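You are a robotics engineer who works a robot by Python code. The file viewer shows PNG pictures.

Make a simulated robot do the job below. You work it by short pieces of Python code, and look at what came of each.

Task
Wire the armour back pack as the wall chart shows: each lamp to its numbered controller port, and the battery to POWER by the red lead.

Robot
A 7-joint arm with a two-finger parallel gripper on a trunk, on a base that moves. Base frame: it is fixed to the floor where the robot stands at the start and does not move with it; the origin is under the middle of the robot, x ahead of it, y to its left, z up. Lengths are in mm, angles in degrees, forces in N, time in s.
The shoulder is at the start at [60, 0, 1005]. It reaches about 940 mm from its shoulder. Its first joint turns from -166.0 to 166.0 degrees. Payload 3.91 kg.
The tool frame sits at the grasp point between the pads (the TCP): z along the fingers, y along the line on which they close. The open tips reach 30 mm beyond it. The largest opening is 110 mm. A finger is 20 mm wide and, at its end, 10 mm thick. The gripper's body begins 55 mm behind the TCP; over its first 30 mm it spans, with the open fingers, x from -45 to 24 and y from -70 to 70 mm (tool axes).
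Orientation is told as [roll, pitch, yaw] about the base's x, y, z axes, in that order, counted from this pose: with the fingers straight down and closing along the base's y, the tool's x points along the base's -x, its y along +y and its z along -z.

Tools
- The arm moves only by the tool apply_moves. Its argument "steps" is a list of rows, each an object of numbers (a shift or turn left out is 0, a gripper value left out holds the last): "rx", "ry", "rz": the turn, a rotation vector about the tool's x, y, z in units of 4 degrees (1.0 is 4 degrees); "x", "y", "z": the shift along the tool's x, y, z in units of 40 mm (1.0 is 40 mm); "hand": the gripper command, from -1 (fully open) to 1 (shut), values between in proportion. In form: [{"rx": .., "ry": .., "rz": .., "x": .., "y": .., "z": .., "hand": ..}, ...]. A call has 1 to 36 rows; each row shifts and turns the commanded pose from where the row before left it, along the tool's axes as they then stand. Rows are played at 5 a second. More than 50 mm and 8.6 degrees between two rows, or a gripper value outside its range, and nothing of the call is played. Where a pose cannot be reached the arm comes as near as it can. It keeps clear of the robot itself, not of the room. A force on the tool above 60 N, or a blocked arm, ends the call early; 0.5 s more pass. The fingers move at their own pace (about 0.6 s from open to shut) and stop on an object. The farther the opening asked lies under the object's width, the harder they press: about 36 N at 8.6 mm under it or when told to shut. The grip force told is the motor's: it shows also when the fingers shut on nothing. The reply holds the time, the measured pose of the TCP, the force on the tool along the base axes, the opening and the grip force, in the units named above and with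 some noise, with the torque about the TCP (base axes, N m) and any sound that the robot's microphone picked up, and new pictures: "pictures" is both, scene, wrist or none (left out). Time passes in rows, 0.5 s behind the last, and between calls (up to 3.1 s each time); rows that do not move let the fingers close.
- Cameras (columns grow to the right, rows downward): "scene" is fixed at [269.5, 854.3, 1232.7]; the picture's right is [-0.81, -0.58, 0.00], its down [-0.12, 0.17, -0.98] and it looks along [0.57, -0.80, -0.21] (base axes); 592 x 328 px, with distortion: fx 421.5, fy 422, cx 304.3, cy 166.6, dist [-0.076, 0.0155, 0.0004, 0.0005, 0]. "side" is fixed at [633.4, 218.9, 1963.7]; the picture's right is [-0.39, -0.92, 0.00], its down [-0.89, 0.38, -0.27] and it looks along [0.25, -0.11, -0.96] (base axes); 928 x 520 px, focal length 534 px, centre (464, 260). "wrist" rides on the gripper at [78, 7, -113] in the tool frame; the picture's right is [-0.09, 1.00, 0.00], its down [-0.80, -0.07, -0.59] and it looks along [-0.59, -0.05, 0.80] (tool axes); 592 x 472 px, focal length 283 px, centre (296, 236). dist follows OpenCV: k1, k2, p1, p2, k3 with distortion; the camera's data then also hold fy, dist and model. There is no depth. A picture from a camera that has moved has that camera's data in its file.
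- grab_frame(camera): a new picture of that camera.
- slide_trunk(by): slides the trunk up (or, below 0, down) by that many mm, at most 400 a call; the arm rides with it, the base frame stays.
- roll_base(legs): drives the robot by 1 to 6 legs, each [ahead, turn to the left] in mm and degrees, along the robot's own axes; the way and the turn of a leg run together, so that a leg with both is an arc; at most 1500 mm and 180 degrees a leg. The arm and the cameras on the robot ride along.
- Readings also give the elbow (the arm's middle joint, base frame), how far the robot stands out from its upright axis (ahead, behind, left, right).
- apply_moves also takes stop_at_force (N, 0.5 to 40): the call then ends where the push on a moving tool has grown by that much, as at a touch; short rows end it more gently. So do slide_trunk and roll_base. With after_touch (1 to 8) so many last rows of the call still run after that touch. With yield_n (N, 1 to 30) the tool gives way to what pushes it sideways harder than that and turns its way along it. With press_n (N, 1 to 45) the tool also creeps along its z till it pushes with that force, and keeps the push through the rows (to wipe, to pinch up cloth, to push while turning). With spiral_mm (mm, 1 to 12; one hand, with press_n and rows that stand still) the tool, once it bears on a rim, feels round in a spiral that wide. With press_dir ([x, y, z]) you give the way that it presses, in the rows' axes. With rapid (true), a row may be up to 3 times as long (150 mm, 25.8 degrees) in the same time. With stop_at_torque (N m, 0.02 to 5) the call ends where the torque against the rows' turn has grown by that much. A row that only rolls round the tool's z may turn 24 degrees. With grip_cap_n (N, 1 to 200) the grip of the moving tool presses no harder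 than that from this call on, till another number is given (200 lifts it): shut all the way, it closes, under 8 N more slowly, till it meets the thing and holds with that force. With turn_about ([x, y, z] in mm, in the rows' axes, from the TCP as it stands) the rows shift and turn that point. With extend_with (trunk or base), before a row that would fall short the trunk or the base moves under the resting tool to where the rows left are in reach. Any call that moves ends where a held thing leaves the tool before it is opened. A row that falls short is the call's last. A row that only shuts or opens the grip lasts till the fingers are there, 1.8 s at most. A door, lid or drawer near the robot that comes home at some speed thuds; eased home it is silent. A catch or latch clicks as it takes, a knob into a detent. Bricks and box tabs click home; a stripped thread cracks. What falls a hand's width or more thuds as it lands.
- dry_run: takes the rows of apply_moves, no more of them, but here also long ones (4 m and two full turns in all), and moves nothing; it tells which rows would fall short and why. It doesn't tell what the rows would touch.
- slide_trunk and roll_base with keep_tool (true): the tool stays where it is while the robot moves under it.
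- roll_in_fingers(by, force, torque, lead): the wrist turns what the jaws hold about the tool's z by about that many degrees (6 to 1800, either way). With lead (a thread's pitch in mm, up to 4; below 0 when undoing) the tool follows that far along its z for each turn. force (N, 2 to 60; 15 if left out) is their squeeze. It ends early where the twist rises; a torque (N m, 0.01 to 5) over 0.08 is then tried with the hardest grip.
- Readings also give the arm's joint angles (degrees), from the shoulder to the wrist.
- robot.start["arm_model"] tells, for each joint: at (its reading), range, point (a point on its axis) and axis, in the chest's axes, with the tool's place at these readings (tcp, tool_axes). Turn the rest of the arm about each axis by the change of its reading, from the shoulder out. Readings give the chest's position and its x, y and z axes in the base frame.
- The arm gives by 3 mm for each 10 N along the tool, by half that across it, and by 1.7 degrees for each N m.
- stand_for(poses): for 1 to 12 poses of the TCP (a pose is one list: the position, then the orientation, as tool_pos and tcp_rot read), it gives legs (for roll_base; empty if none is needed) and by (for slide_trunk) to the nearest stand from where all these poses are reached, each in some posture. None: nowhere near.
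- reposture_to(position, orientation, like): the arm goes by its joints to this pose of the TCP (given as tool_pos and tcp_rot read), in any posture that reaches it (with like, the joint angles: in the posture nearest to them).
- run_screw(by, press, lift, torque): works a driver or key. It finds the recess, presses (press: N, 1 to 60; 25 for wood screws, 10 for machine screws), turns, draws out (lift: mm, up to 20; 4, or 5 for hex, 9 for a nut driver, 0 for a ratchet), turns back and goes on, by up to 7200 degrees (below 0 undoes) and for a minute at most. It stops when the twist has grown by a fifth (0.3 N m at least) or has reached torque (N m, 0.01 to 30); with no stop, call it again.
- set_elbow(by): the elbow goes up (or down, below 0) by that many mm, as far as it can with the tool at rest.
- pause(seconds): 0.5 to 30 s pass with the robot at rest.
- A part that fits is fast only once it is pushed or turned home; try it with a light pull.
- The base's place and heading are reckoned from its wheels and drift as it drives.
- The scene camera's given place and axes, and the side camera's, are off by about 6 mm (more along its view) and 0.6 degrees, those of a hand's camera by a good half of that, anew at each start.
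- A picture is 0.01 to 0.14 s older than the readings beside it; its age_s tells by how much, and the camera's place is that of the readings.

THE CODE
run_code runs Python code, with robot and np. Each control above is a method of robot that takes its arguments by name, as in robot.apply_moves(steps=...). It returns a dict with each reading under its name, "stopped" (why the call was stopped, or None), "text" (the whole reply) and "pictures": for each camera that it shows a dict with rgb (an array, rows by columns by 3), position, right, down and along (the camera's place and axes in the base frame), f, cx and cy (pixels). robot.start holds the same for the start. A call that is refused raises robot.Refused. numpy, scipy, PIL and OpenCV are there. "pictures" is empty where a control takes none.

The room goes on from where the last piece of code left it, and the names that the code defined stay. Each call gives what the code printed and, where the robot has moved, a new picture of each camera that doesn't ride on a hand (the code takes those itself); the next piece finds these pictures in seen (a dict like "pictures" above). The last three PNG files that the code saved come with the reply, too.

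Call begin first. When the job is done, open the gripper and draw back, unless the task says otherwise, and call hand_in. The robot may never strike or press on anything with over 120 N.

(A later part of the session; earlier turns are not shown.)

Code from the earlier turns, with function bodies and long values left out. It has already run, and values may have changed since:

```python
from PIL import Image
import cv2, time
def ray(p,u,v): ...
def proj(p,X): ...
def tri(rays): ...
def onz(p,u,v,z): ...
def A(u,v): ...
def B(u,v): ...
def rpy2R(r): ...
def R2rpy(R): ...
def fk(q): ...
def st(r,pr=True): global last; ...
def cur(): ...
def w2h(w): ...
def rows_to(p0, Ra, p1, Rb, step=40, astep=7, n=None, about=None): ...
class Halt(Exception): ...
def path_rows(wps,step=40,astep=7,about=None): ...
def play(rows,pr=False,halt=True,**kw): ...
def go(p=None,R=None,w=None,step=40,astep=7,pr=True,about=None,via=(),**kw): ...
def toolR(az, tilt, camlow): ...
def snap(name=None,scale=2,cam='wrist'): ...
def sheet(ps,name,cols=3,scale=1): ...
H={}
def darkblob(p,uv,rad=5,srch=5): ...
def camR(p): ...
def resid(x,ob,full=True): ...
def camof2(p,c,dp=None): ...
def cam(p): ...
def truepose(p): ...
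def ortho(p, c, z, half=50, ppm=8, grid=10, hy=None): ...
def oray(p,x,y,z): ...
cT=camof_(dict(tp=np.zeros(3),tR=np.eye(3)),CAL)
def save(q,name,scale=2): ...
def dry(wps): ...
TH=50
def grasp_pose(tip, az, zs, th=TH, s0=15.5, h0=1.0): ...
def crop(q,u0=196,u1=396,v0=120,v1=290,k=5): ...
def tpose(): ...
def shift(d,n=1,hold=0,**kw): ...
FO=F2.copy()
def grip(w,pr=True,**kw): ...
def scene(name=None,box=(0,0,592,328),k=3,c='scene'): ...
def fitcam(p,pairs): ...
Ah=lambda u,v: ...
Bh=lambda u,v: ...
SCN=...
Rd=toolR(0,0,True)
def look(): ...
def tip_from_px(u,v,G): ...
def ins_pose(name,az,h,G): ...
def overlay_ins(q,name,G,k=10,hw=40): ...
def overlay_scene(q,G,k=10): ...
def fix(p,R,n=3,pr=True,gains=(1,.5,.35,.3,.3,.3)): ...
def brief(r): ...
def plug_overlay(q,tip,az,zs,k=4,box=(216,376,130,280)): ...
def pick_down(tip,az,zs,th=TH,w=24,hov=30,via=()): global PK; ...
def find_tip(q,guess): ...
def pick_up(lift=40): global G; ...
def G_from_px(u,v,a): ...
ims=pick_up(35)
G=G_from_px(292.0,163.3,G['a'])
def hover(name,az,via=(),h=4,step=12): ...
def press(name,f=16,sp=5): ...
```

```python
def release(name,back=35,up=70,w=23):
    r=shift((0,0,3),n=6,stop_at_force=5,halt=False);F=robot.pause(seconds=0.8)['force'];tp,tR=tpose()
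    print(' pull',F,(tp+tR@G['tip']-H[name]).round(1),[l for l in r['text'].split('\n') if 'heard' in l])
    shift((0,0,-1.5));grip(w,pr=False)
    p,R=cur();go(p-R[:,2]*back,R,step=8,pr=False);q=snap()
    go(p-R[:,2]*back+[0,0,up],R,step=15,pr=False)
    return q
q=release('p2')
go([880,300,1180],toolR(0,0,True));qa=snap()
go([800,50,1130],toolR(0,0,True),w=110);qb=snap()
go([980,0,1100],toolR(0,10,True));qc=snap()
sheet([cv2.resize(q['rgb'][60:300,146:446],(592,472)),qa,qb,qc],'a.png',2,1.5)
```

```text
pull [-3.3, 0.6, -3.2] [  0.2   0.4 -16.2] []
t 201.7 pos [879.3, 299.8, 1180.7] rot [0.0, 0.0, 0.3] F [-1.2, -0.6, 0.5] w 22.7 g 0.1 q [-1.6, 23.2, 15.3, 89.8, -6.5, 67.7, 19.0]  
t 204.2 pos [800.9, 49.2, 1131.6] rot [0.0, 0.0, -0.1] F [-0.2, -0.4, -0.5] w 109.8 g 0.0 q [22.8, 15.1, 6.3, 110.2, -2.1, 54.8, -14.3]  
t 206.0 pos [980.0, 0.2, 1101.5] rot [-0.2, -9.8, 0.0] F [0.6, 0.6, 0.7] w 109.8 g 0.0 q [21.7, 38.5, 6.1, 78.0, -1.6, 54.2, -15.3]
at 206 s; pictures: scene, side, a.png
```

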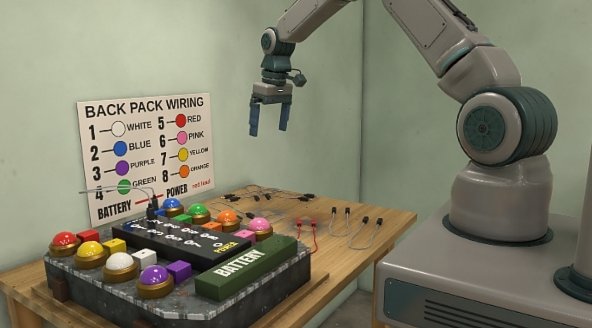

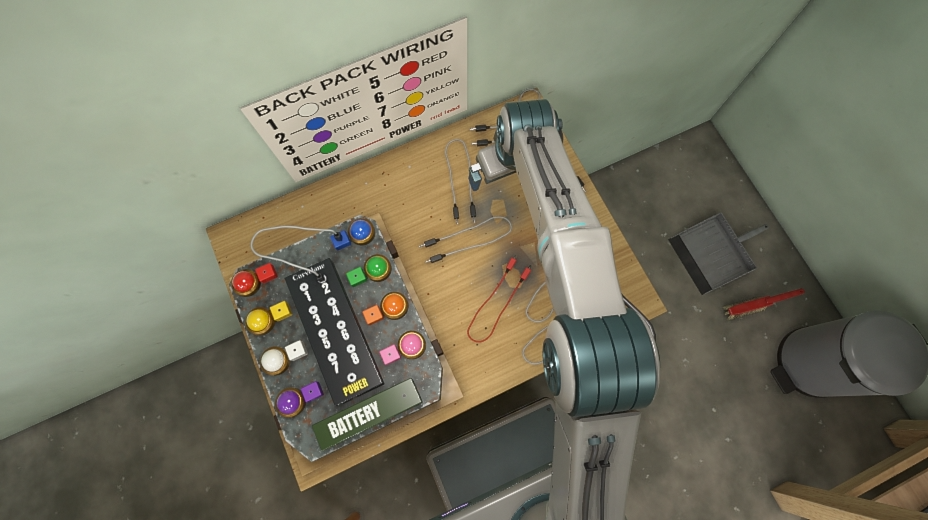

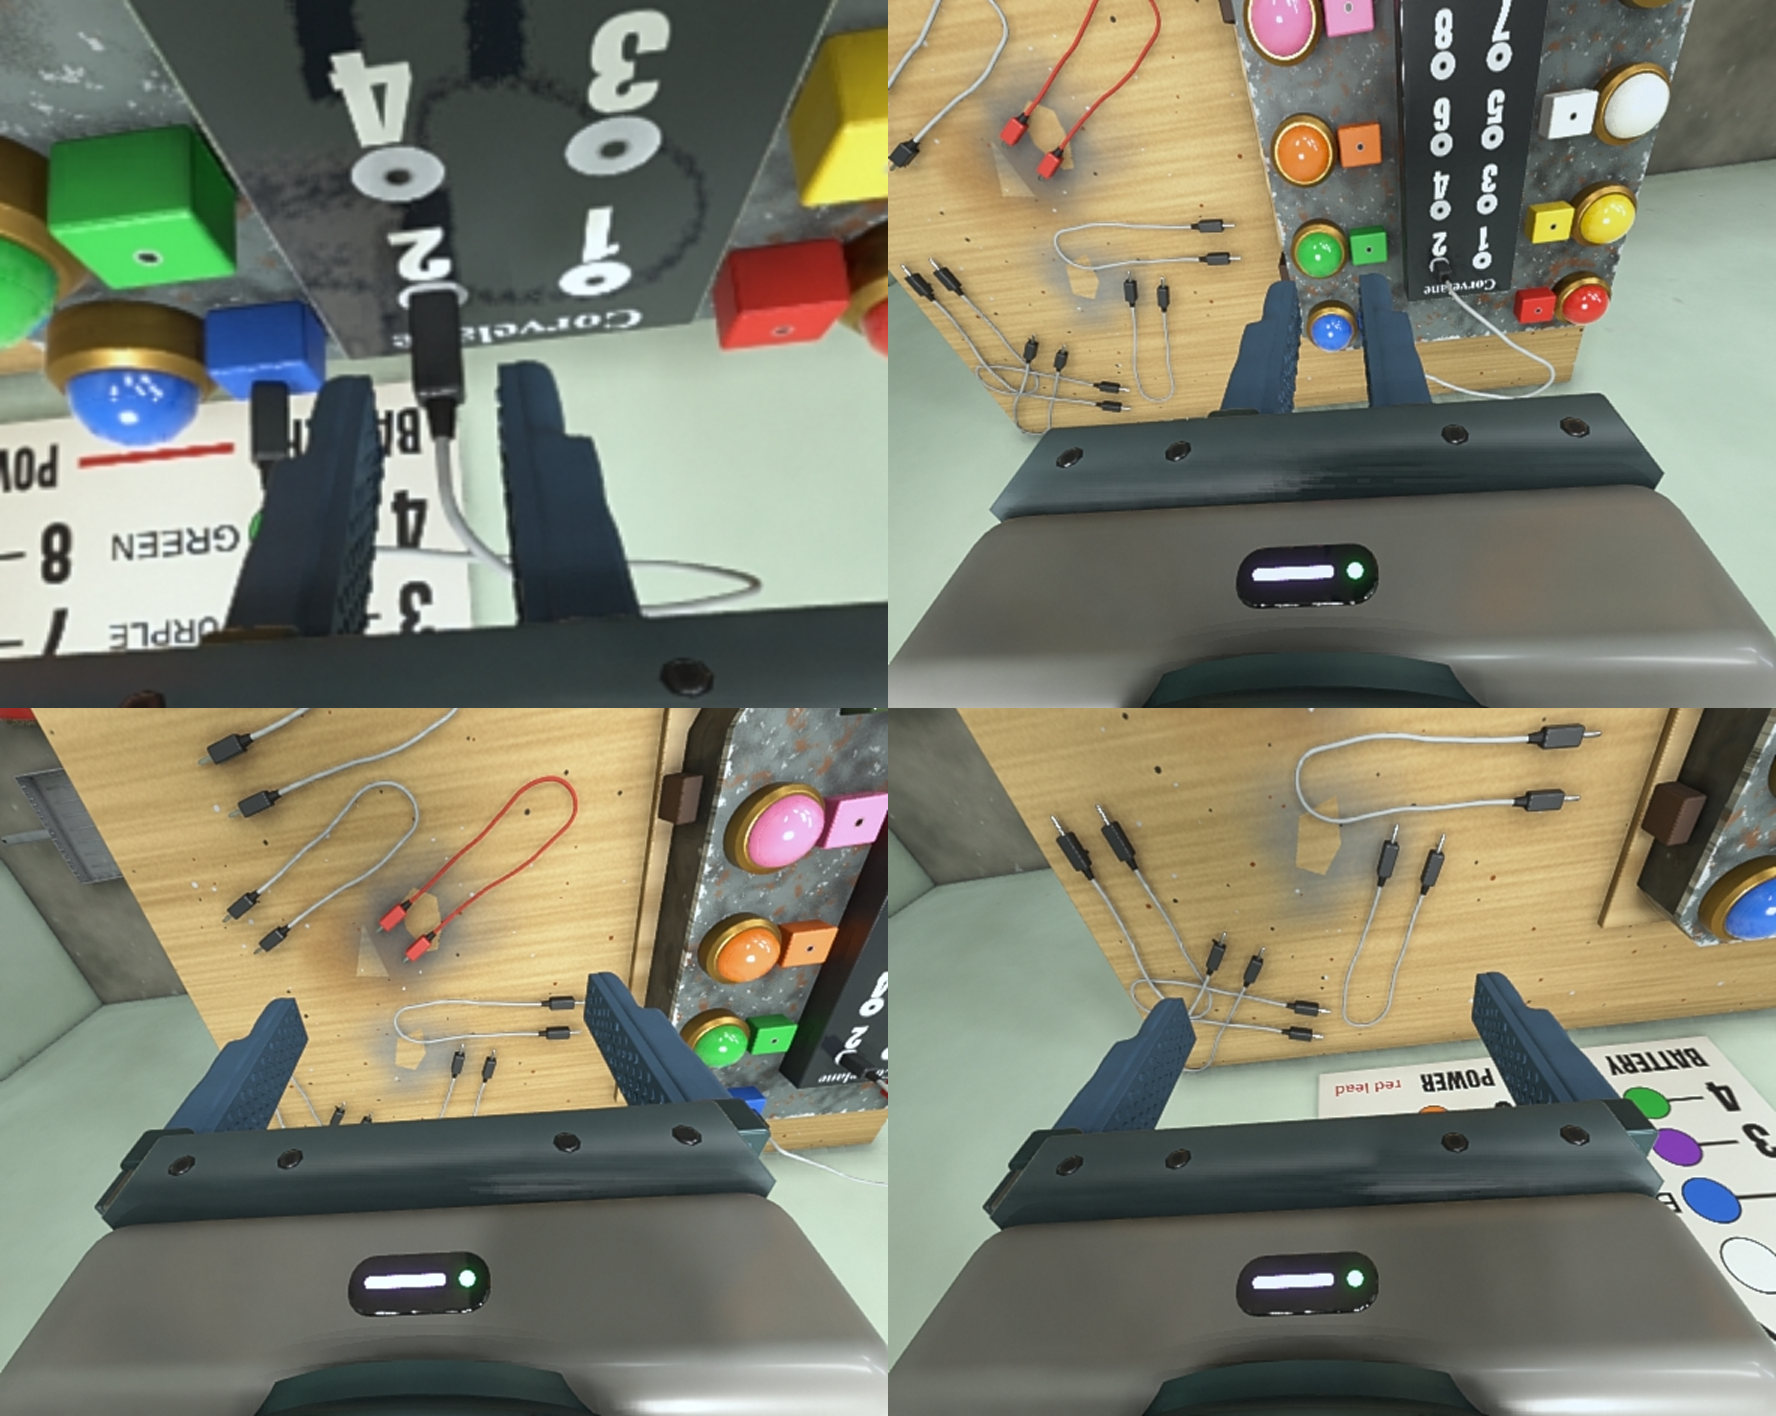

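```python
sheet([ortho(qb,(800,-30),846,150,2.8,20,170),ortho(qc,(1050,10),846,150,2.8,20,220)[:, :952] if False else ortho(qc,(1050,50),846,150,2.8,20,170)],'a.png',2)
Image.fromarray(ortho(qc,(945,165),846,50,8)).save('b.png')
```

```text
at 206 s; pictures: a.png, b.png
```

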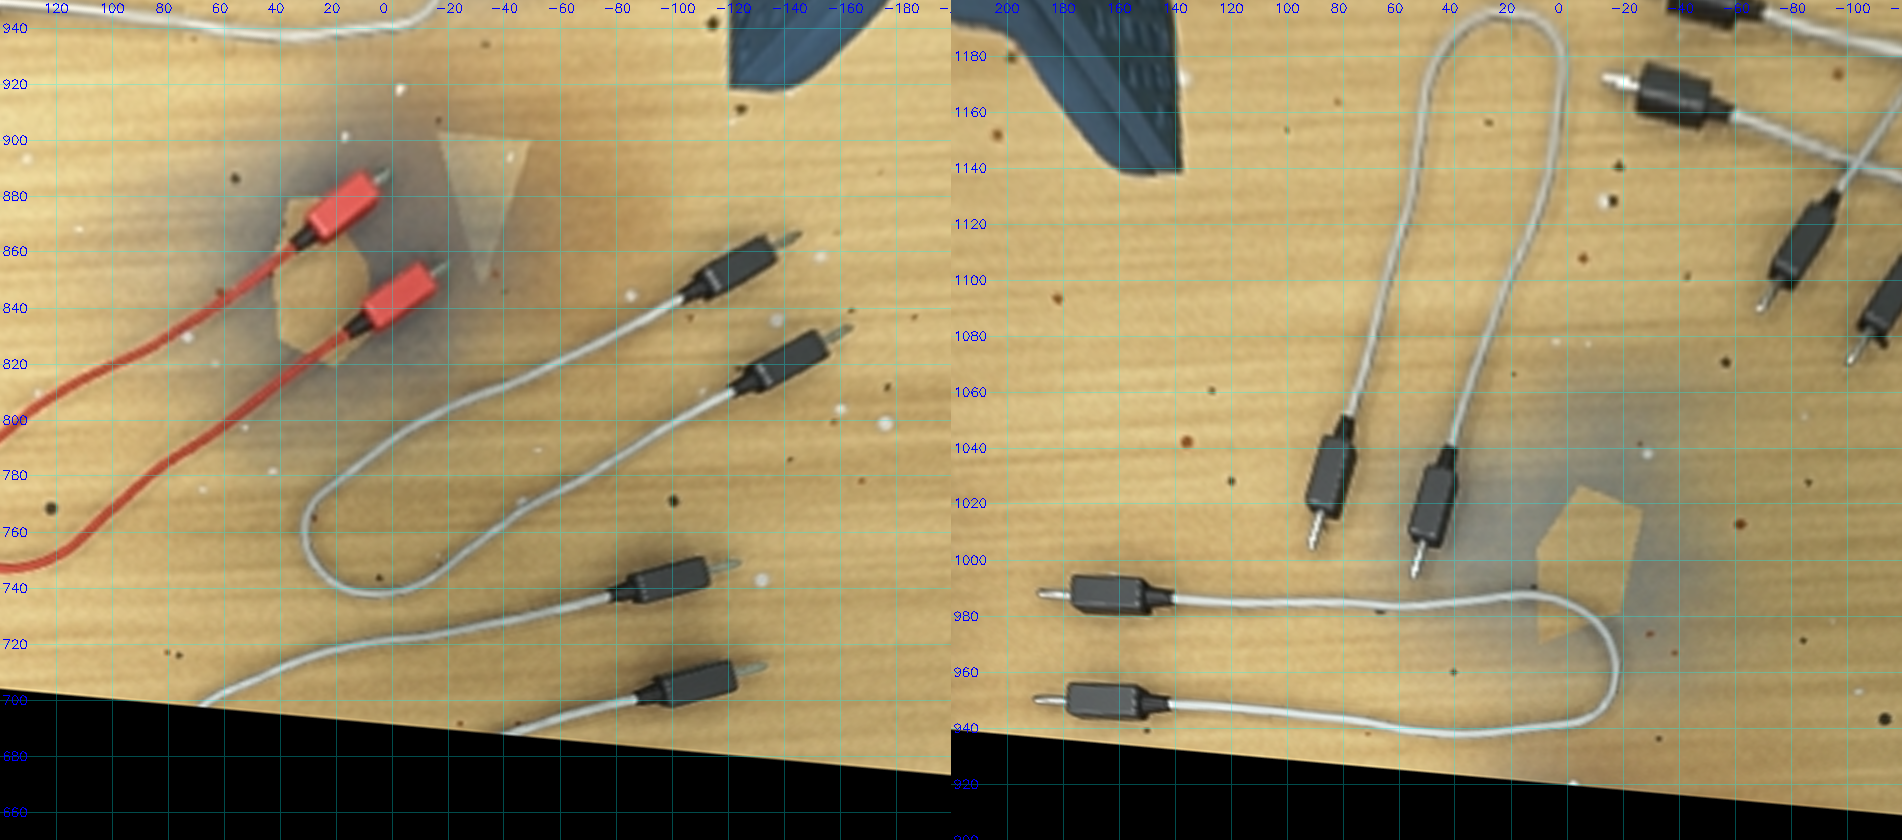

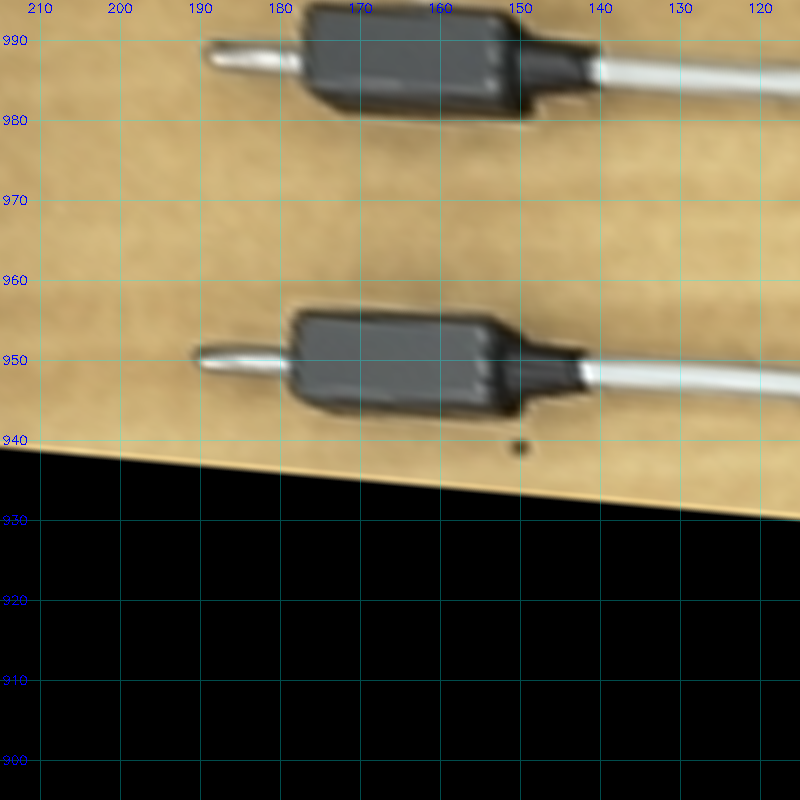

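```python
def pick_down(tip,az,zs,th=TH,w=24,hov=30,via=(),margin=2.9):
    global PK
    pg,Rg=grasp_pose(tip,az,zs,th,s0=margin+20*np.cos(np.radians(th)),h0=0)
    rows,_,_=path_rows(list(via)+[(pg+[0,0,hov],Rg),(pg,Rg)],step=150,astep=25);d=robot.dry_run(steps=rows)
    if 'every row is in reach' not in d['text']: raise Halt(d['text'])
    go(pg+[0,0,hov],Rg,w=w,via=via,step=25,astep=5,pr=False)
    go(pg+[0,0,12],Rg,step=8,pr=False);q=fix(pg+[0,0,12],Rg,n=3)
    PK=dict(tipw=tip,az=az,zs=zs,th=th,pg=pg,Rg=Rg)
    return q
def touch():
    tip,az,zs=PK['tipw'],PK['az'],PK['zs']
    r=shift((0,0,-17),n=12,stop_at_force=3,halt=False,pr=False)
    q=snap();tp,tR=truepose(q);c=tp+tR@(np.array([-10,0,30.])+FO);print(' touch',bool(r['stopped']),'corner h',round(c[2]-zs,2),'d',(tp-PK['pg']).round(2))
    a=np.array([np.cos(np.radians(az)),np.sin(np.radians(az)),0])
    PK.update(tip=tR.T@(np.array([tip[0],tip[1],zs+6.])-tp),a=tR.T@a,q=q,h=c[2]-zs)
    PK['a'][1]=0;PK['a']/=np.linalg.norm(PK['a'])
    return plug_overlay(q,tip,az,zs)
q=pick_down((950.2,190.6),88.1,840,th=54,via=[([950,100,1050],toolR(90,10,False))])
im0=plug_overlay(q,PK['tipw'],PK['az'],840);im1=touch()
sheet([im0,im1],'a.png',2)
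```

```text
off by 4.1 mm 0.3 deg
 fix err [ 0.36 -0.36  0.39] 0.24 q [27.5, 68.2, 12.0, 76.8, 44.5, 64.3, 41.4]
t 218.6 pos [949.5, 143.5, 866.9] rot [0.2, 53.8, -91.9] F [-0.3, -0.6, 1.1] w 24.9 g 0.4 q [27.4, 69.7, 12.0, 75.9, 44.5, 64.0, 40.9] STOP stopped in row 10: the force on the tool changed by as much as was asked; the commanded pose now lies on the row's line, as far along as the tool got
 touch True corner h 0.82 d [1.88 1.53 0.85]
at 219 s; pictures: scene, side, a.png
```

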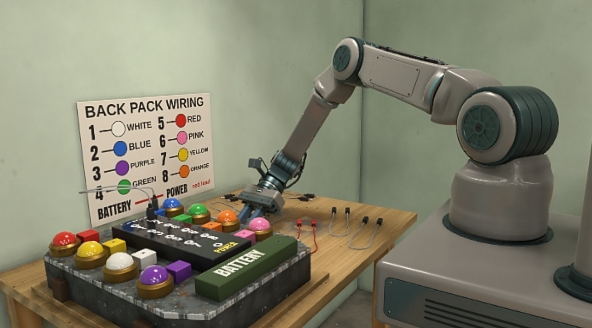

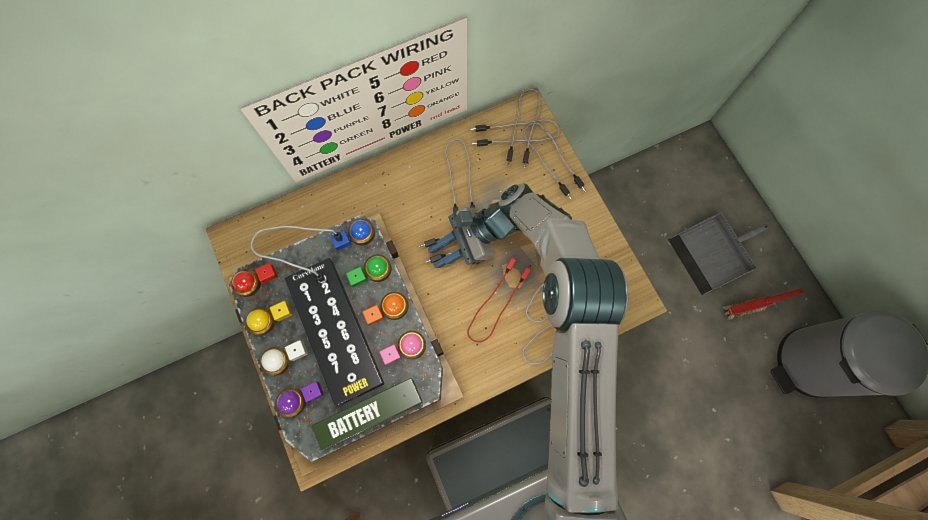

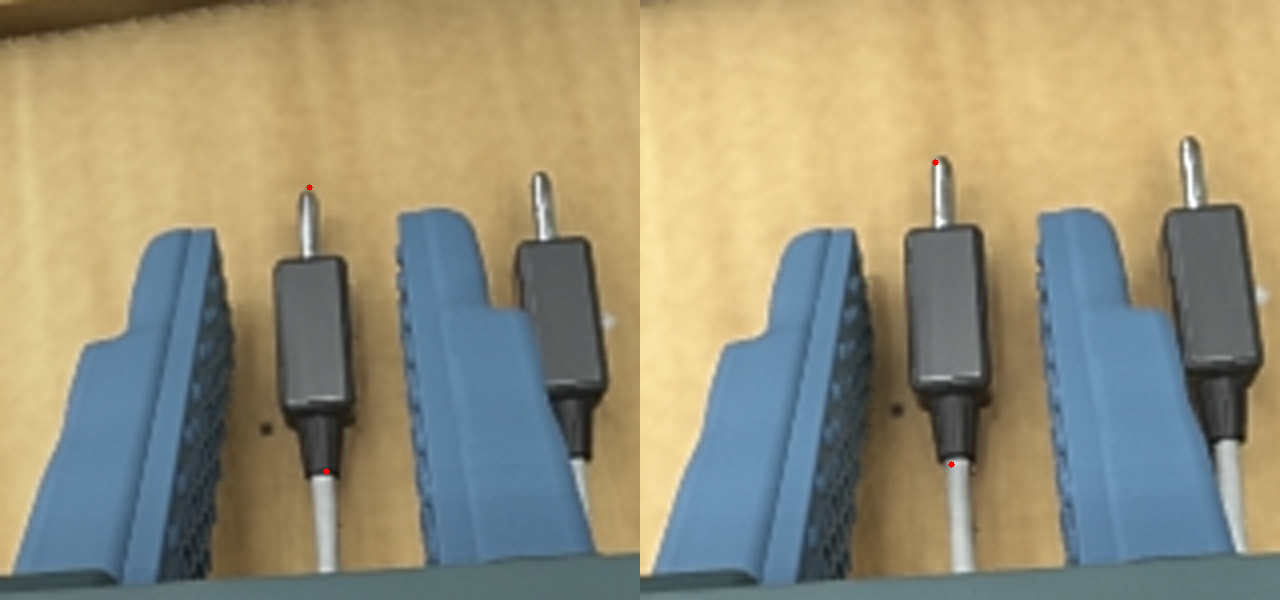

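```python
def px4(u,v): return 216+u/4-.5,130+v/4-.5
def margin(G): return (G['tip']-(np.array([10,0,30.])+FO))@G['a']-14.3
print(margin(G),margin(G_from_px(*px4(302,155),PK['a'])))
def back(d):
    az=PK['az'];a=np.array([np.cos(np.radians(az)),np.sin(np.radians(az)),0])
    shift((0,0,5));shift(-a*d);return touch()
im=back(2.5)
ims=pick_up(40);sheet([im]+ims,'a.png',3)
```

```text
3.8372242728501895 2.2716147495180863
t 221.7 pos [947.3, 140.1, 865.6] rot [0.3, 53.9, -91.9] F [0.0, 0.4, 0.6] w 24.9 g 0.1 q [27.6, 69.8, 11.9, 75.8, 44.4, 64.2, 40.9] STOP stopped in row 6: the force on the tool changed by as much as was asked; the commanded pose now lies on the row's line, as far along as the tool got
 touch True corner h -0.84 d [-0.1 -2.6 -0.8]
t 222.8 pos [947.2, 140.0, 865.6] rot [0.2, 53.8, -91.9] F [0.0, -0.2, 0.7] w 10.9 g 36.0 q [27.6, 69.8, 11.9, 75.8, 44.3, 64.2, 40.9]  
{'tip': array([13.08,  1.1 , 50.05]), 'a': array([0.59, 0.  , 0.81])} [292.27 162.45] w 10.9
at 225 s; pictures: scene, side, a.png
```

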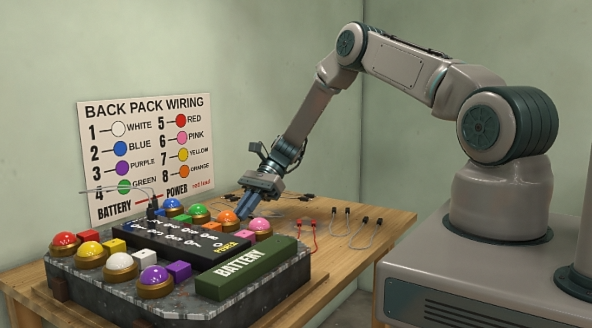

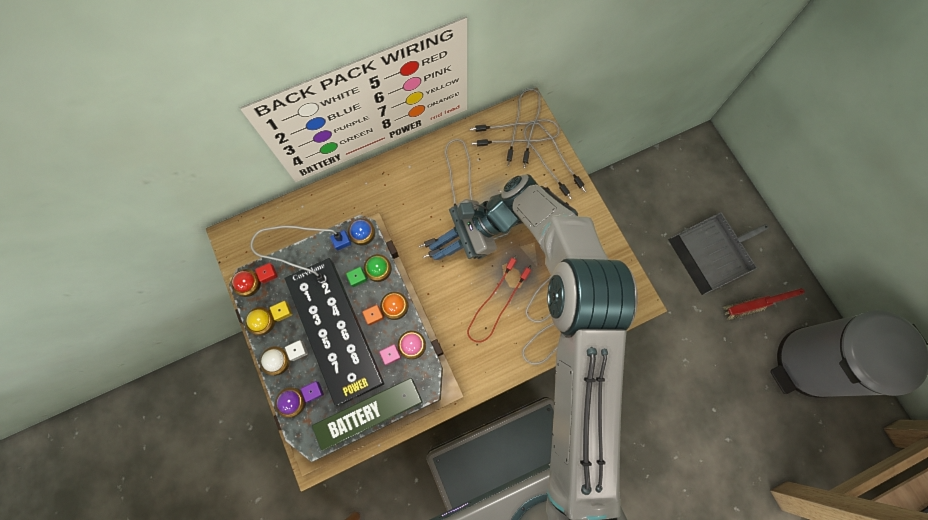

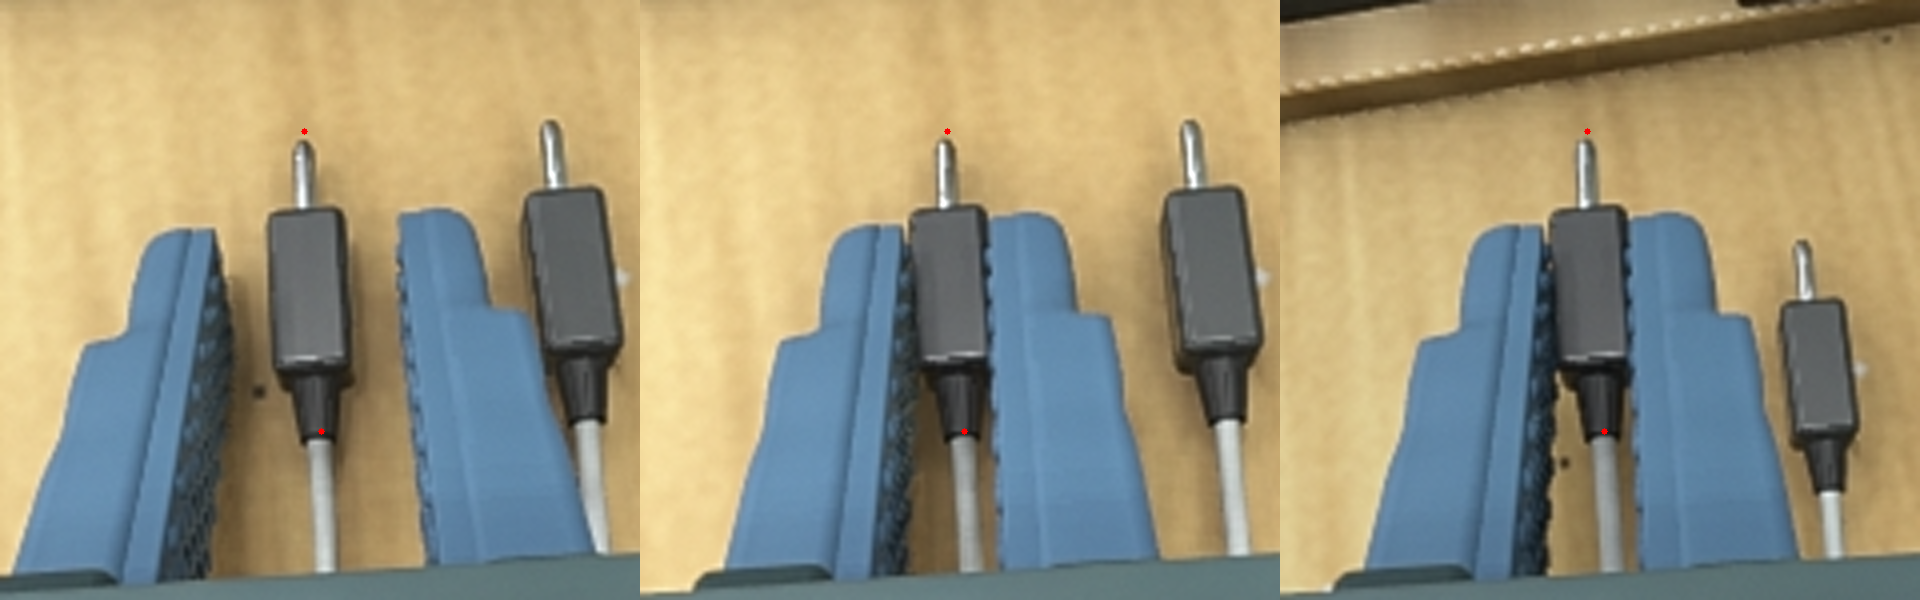

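```python
G=G_from_px(*px4(306,138),G['a']);print(G,margin(G))
def hang(box=None):
    robot.pause(seconds=3);q=snap();im,p=scene(None,(60,20,340,300),2)
    return q,np.hstack([cv2.resize(q['rgb'][0:280,156:436],None,fx=2,fy=2,interpolation=cv2.INTER_CUBIC),im])
go([940,130,1330],toolR(90,0,False),via=[([950,130,1050],toolR(90,30,False))],step=15,astep=4)
go([735,398,1345],Rd,via=[([800,200,1370],Rd),([735,398,1370],Rd)],step=12,astep=4)
q,im=hang();Image.fromarray(im).save('a.png')
```

```text
{'tip': array([12.07,  0.83, 50.1 ]), 'a': array([0.59, 0.  , 0.81])} 5.174403645705713
t 230.9 pos [940.0, 130.1, 1329.0] rot [0.0, 0.4, -90.0] F [0.2, -1.2, -0.5] w 10.9 g 36.0 q [0.9, 30.3, -9.3, 54.1, 5.1, 96.0, 82.7]  
t 240.6 pos [735.9, 397.3, 1346.4] rot [-0.2, -0.1, 0.0] F [0.2, -0.1, 0.3] w 10.9 g 36.5 q [-15.3, 5.5, 16.9, 86.7, -1.8, 88.0, 33.2]
at 244 s; pictures: scene, side, a.png
```

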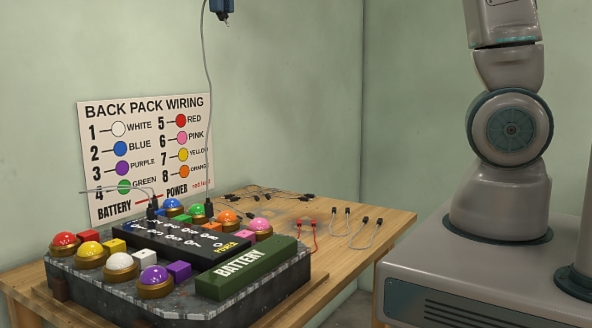

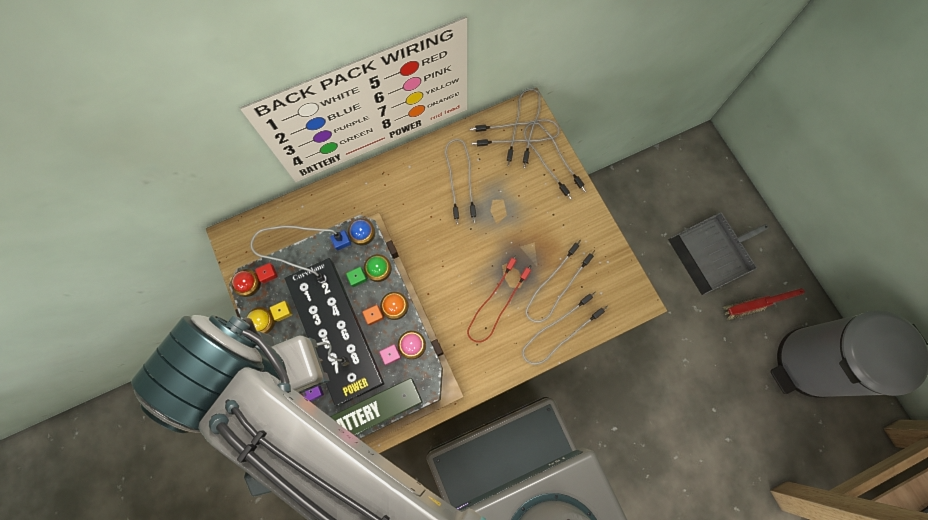

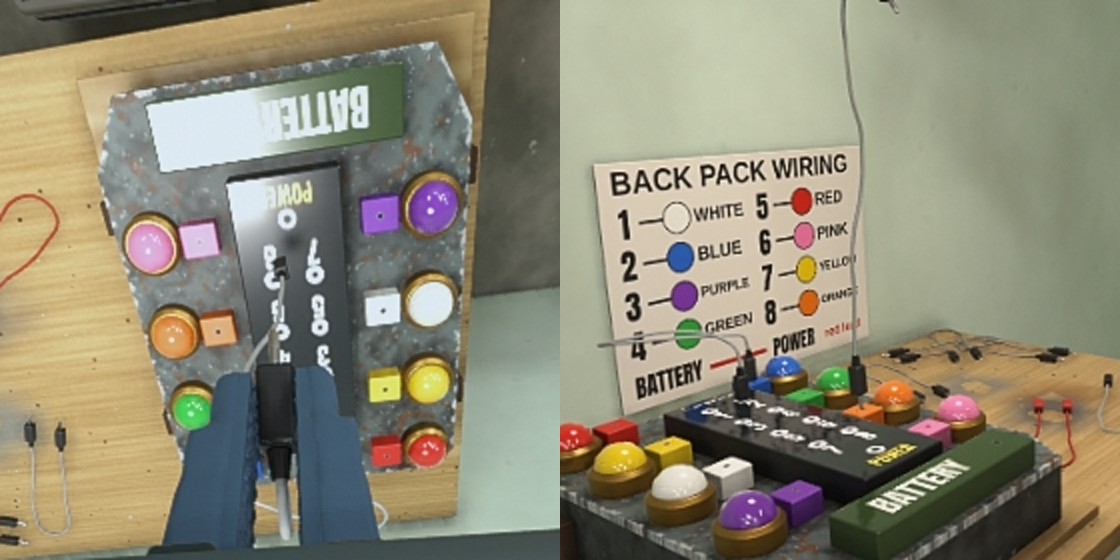

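```python
def hang_off(q,uw,vw,us,vs):
    X,e=tri([ray(cam(q),156+uw/2-.25,vw/2-.25),ray(SCN,60+(us-560)/2-.25,20+vs/2-.25)]);o=X-truepose(q)[0]-[0,0,27];print('B',X,np.round(e,1),'off',o);return o
def lay(off,xy,zs,az=0,R=None):
    R=Rd if R is None else R
    p=np.array([xy[0],xy[1],zs])-off;d=np.array([np.cos(np.radians(az)),np.sin(np.radians(az)),0])
    go(p+[0,0,15],R,step=5,pr=False);robot.pause(seconds=2.5)
    go(p+[0,0,-3],R,step=4,pr=False)
    go(p+d*40+[0,0,-24],R,step=5,pr=False);go(p+d*90+[0,0,-66],R,step=5,pr=False)
    q=snap();return q
off=hang_off(q,279,268,857,380)
q=lay(off,(765,388),947,az=5)
Image.fromarray(ortho(q,(790,400),953,70,5)).save('a.png')
```

```text
B [ 793.1   392.82 1001.05] [1.4 1.4] off [  58.12   -3.95 -371.47]
at 256 s; pictures: scene, side, a.png
```

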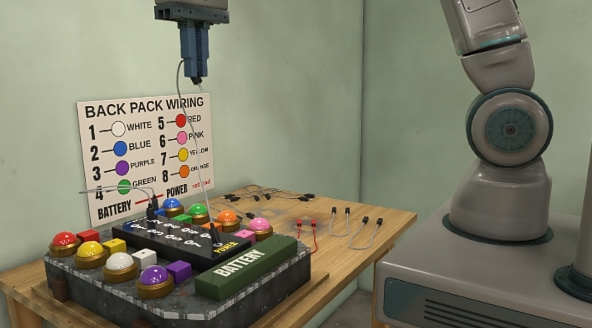

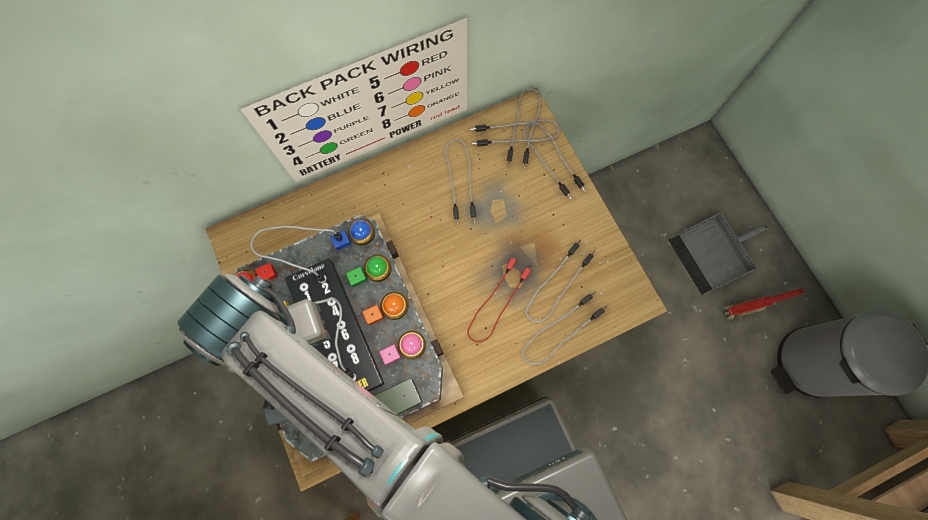

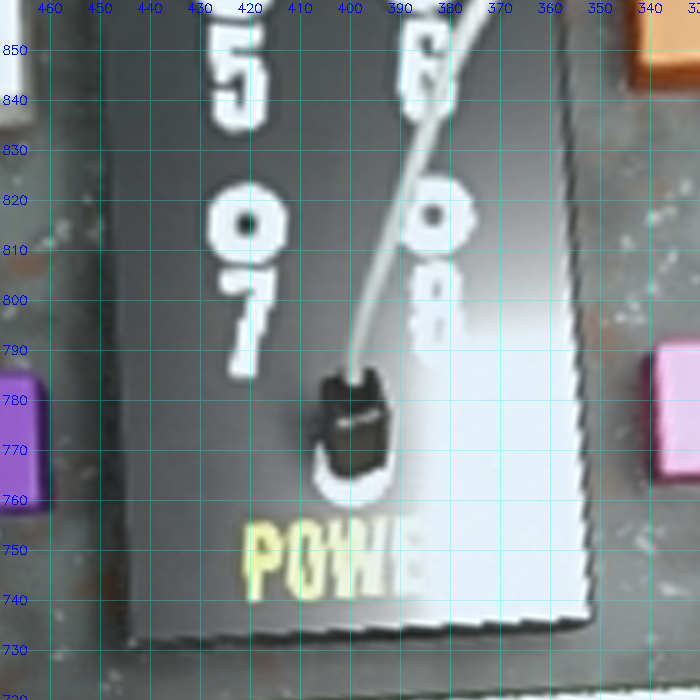

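```python
p=np.array([768.6,400.5,947])-off
r=go(p+[0,0,-25],Rd,step=6,stop_at_force=3)
r=go(p+[0,0,25],Rd,step=4,stop_at_force=3)
q,im=hang();Image.fromarray(im).save('a.png');brief(r)
```

```text
t 260.2 pos [710.7, 406.0, 1296.3] rot [-0.2, 0.1, -0.4] F [-0.9, 0.2, 0.2] w 10.9 g 36.0 q [-16.9, 3.2, 17.6, 97.5, -1.2, 79.7, 36.2]  
  off by 3.2 mm 0.5 deg
t 263.0 pos [711.8, 403.9, 1341.9] rot [-0.3, 0.0, 0.0] F [1.4, -0.1, -0.6] w 10.9 g 36.2 q [-16.7, 3.0, 17.5, 90.2, -1.1, 87.2, 35.3]  
['force: [1.4, -0.1, -0.6]', 'torque: [0.03, 0.02, -0.01]', 'gripper_width: 10.9', 'grip_force: 36.2']
at 266 s; pictures: scene, side, a.png
```

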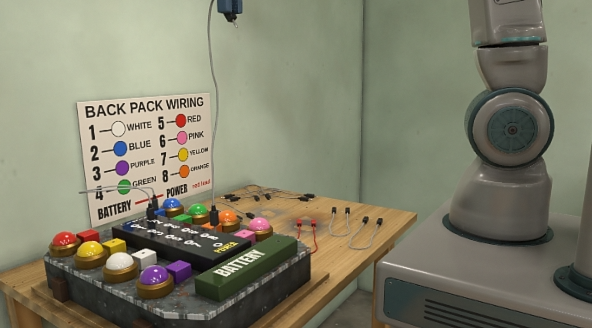

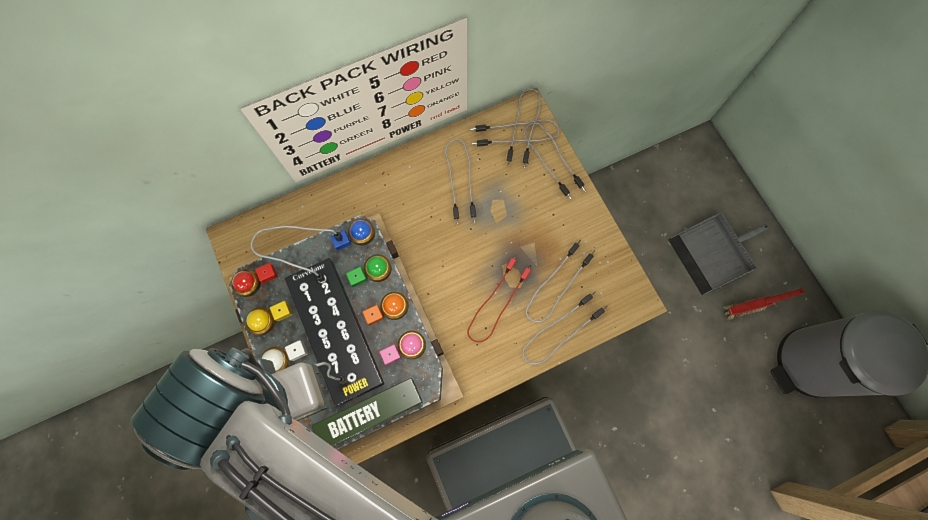

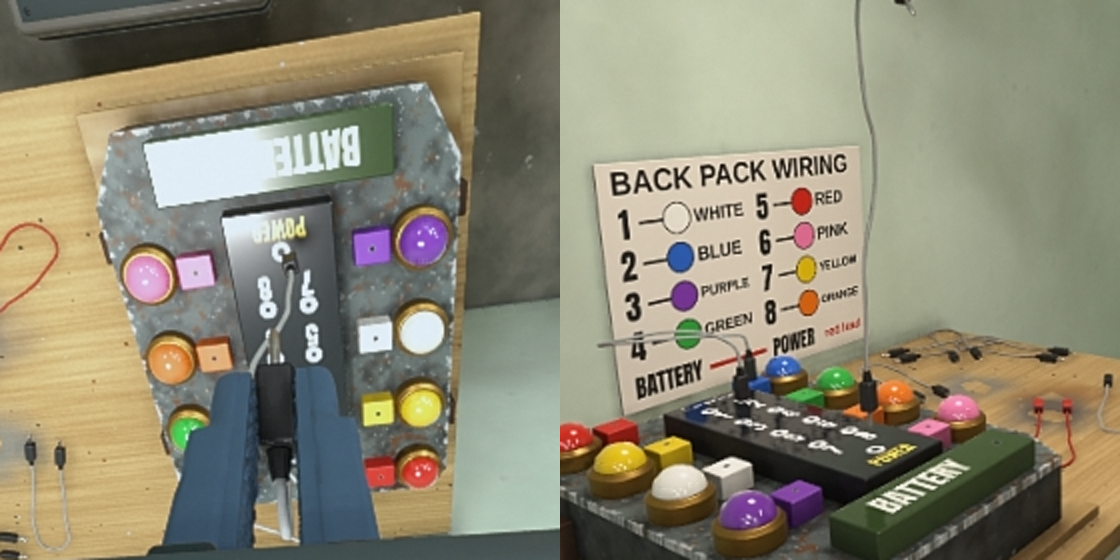

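```python
off=hang_off(q,289,261,868,392)
ims=[]
for i in range(8):
    p=robot.grab_frame(camera='wrist');ims.append(crop(p['pictures']['wrist'],270,330,100,170,4));print(p['taken'],end=' ')
    robot.pause(seconds=0.5)
sheet(ims,'a.png',8)
```

```text
B [ 763.29  409.03 1000.9 ] [0.7 0.7] off [  51.27    3.81 -367.81]
at 270 s; pictures: scene, side, a.png
```

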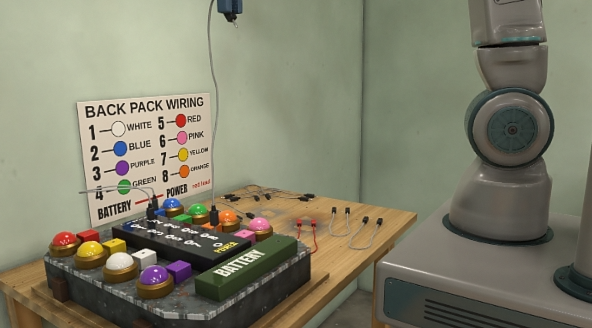

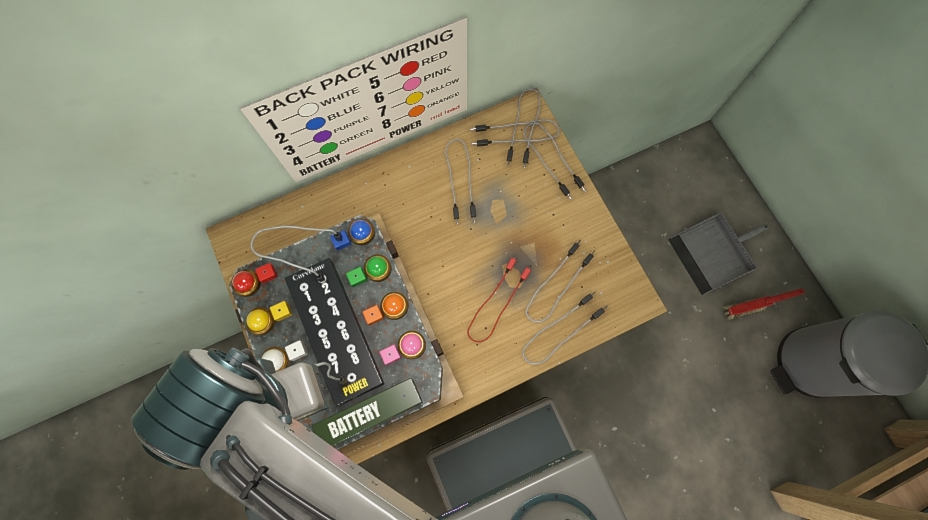

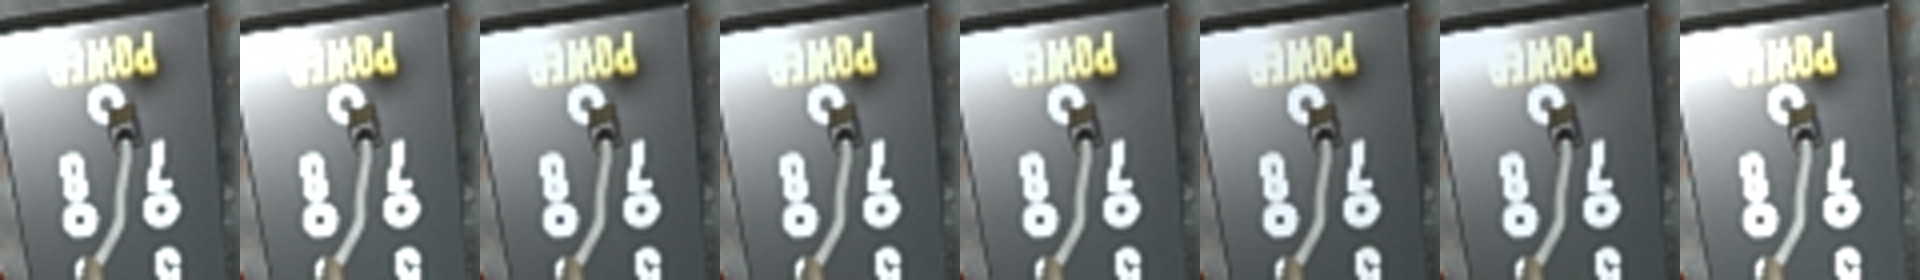

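```python
q=lay(off,(792,400),947,az=0)
Image.fromarray(ortho(q,(810,400),953,60,5)).save('a.png')
```

```text
at 282 s; pictures: scene, side, a.png
```

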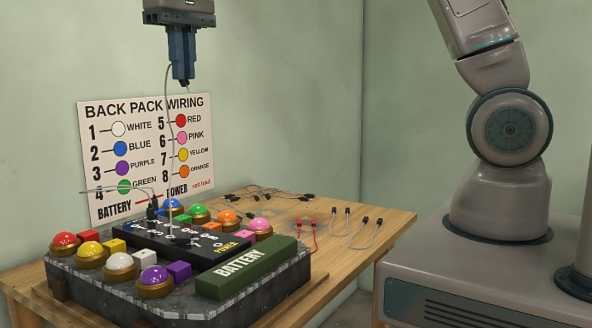

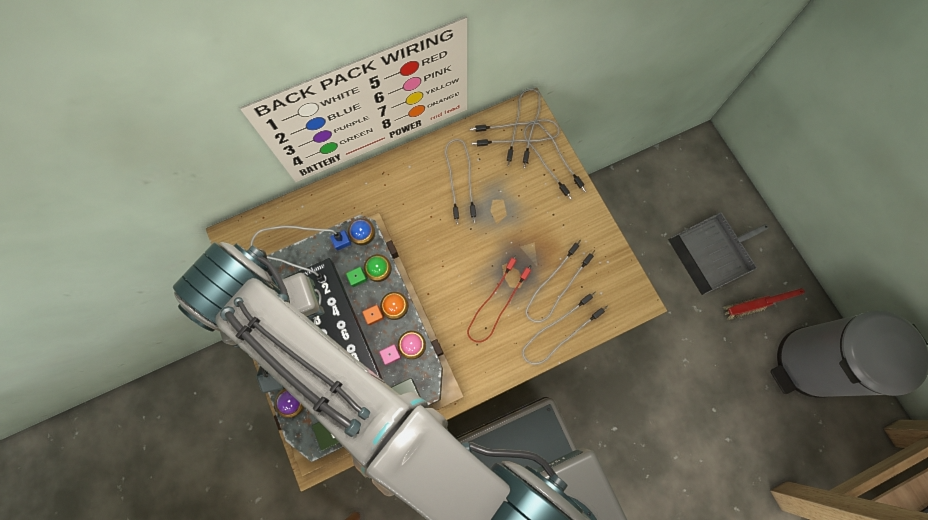

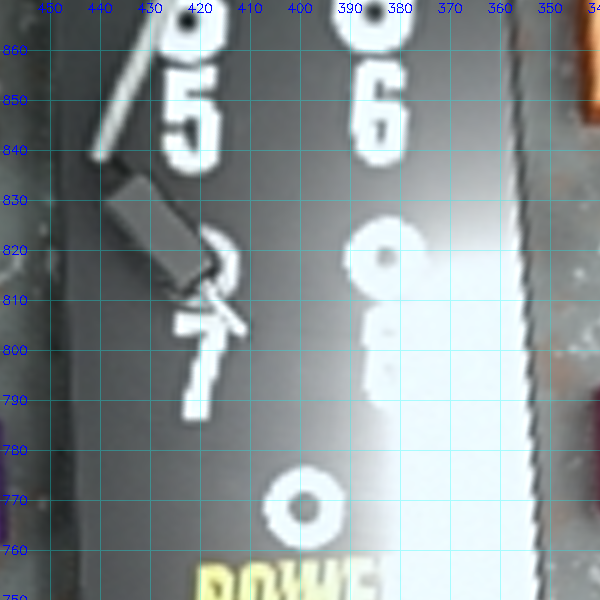

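```python
ims=[]
for p in [(890,375,1225),(935,365,1200)]:
    go(p,toolR(180,5,False),step=6,pr=False);q=snap();ims.append(ortho(q,(830,410),953,50,5))
ims.append(cv2.resize(scene(None,(90,60,290,260),2)[0],(500,500)))
sheet(ims,'a.png',3)
```

```text
at 288 s; pictures: scene, side, a.png
```

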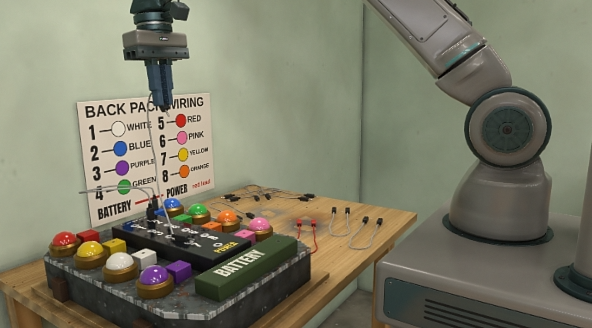

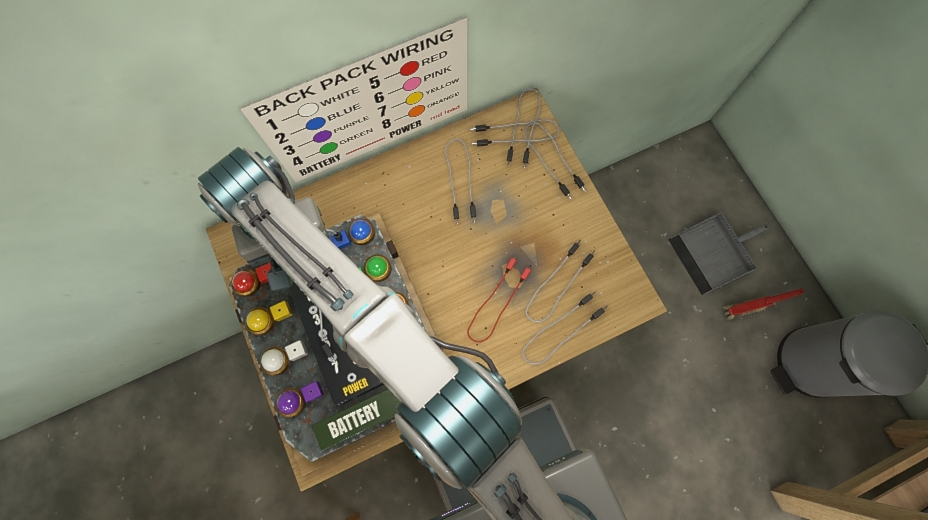

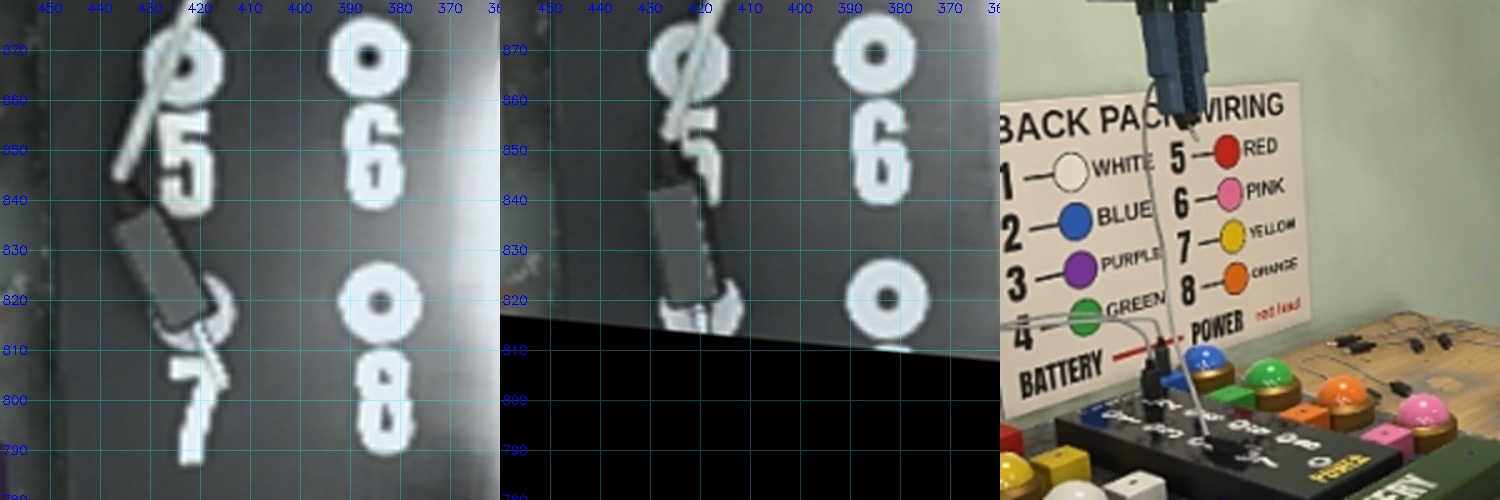

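```python
q=hover('p1',35,via=[([965,400,1120],toolR(20,18,True))],step=8)
```

```text
fix err [-0.03  0.56 -1.02] 0.12 q [-5.4, 40.1, 17.7, 104.6, -19.0, 1.9, 0.4]
 tip-hole [-0.02  0.57  2.99]
at 298 s; pictures: scene, side, a.png
```

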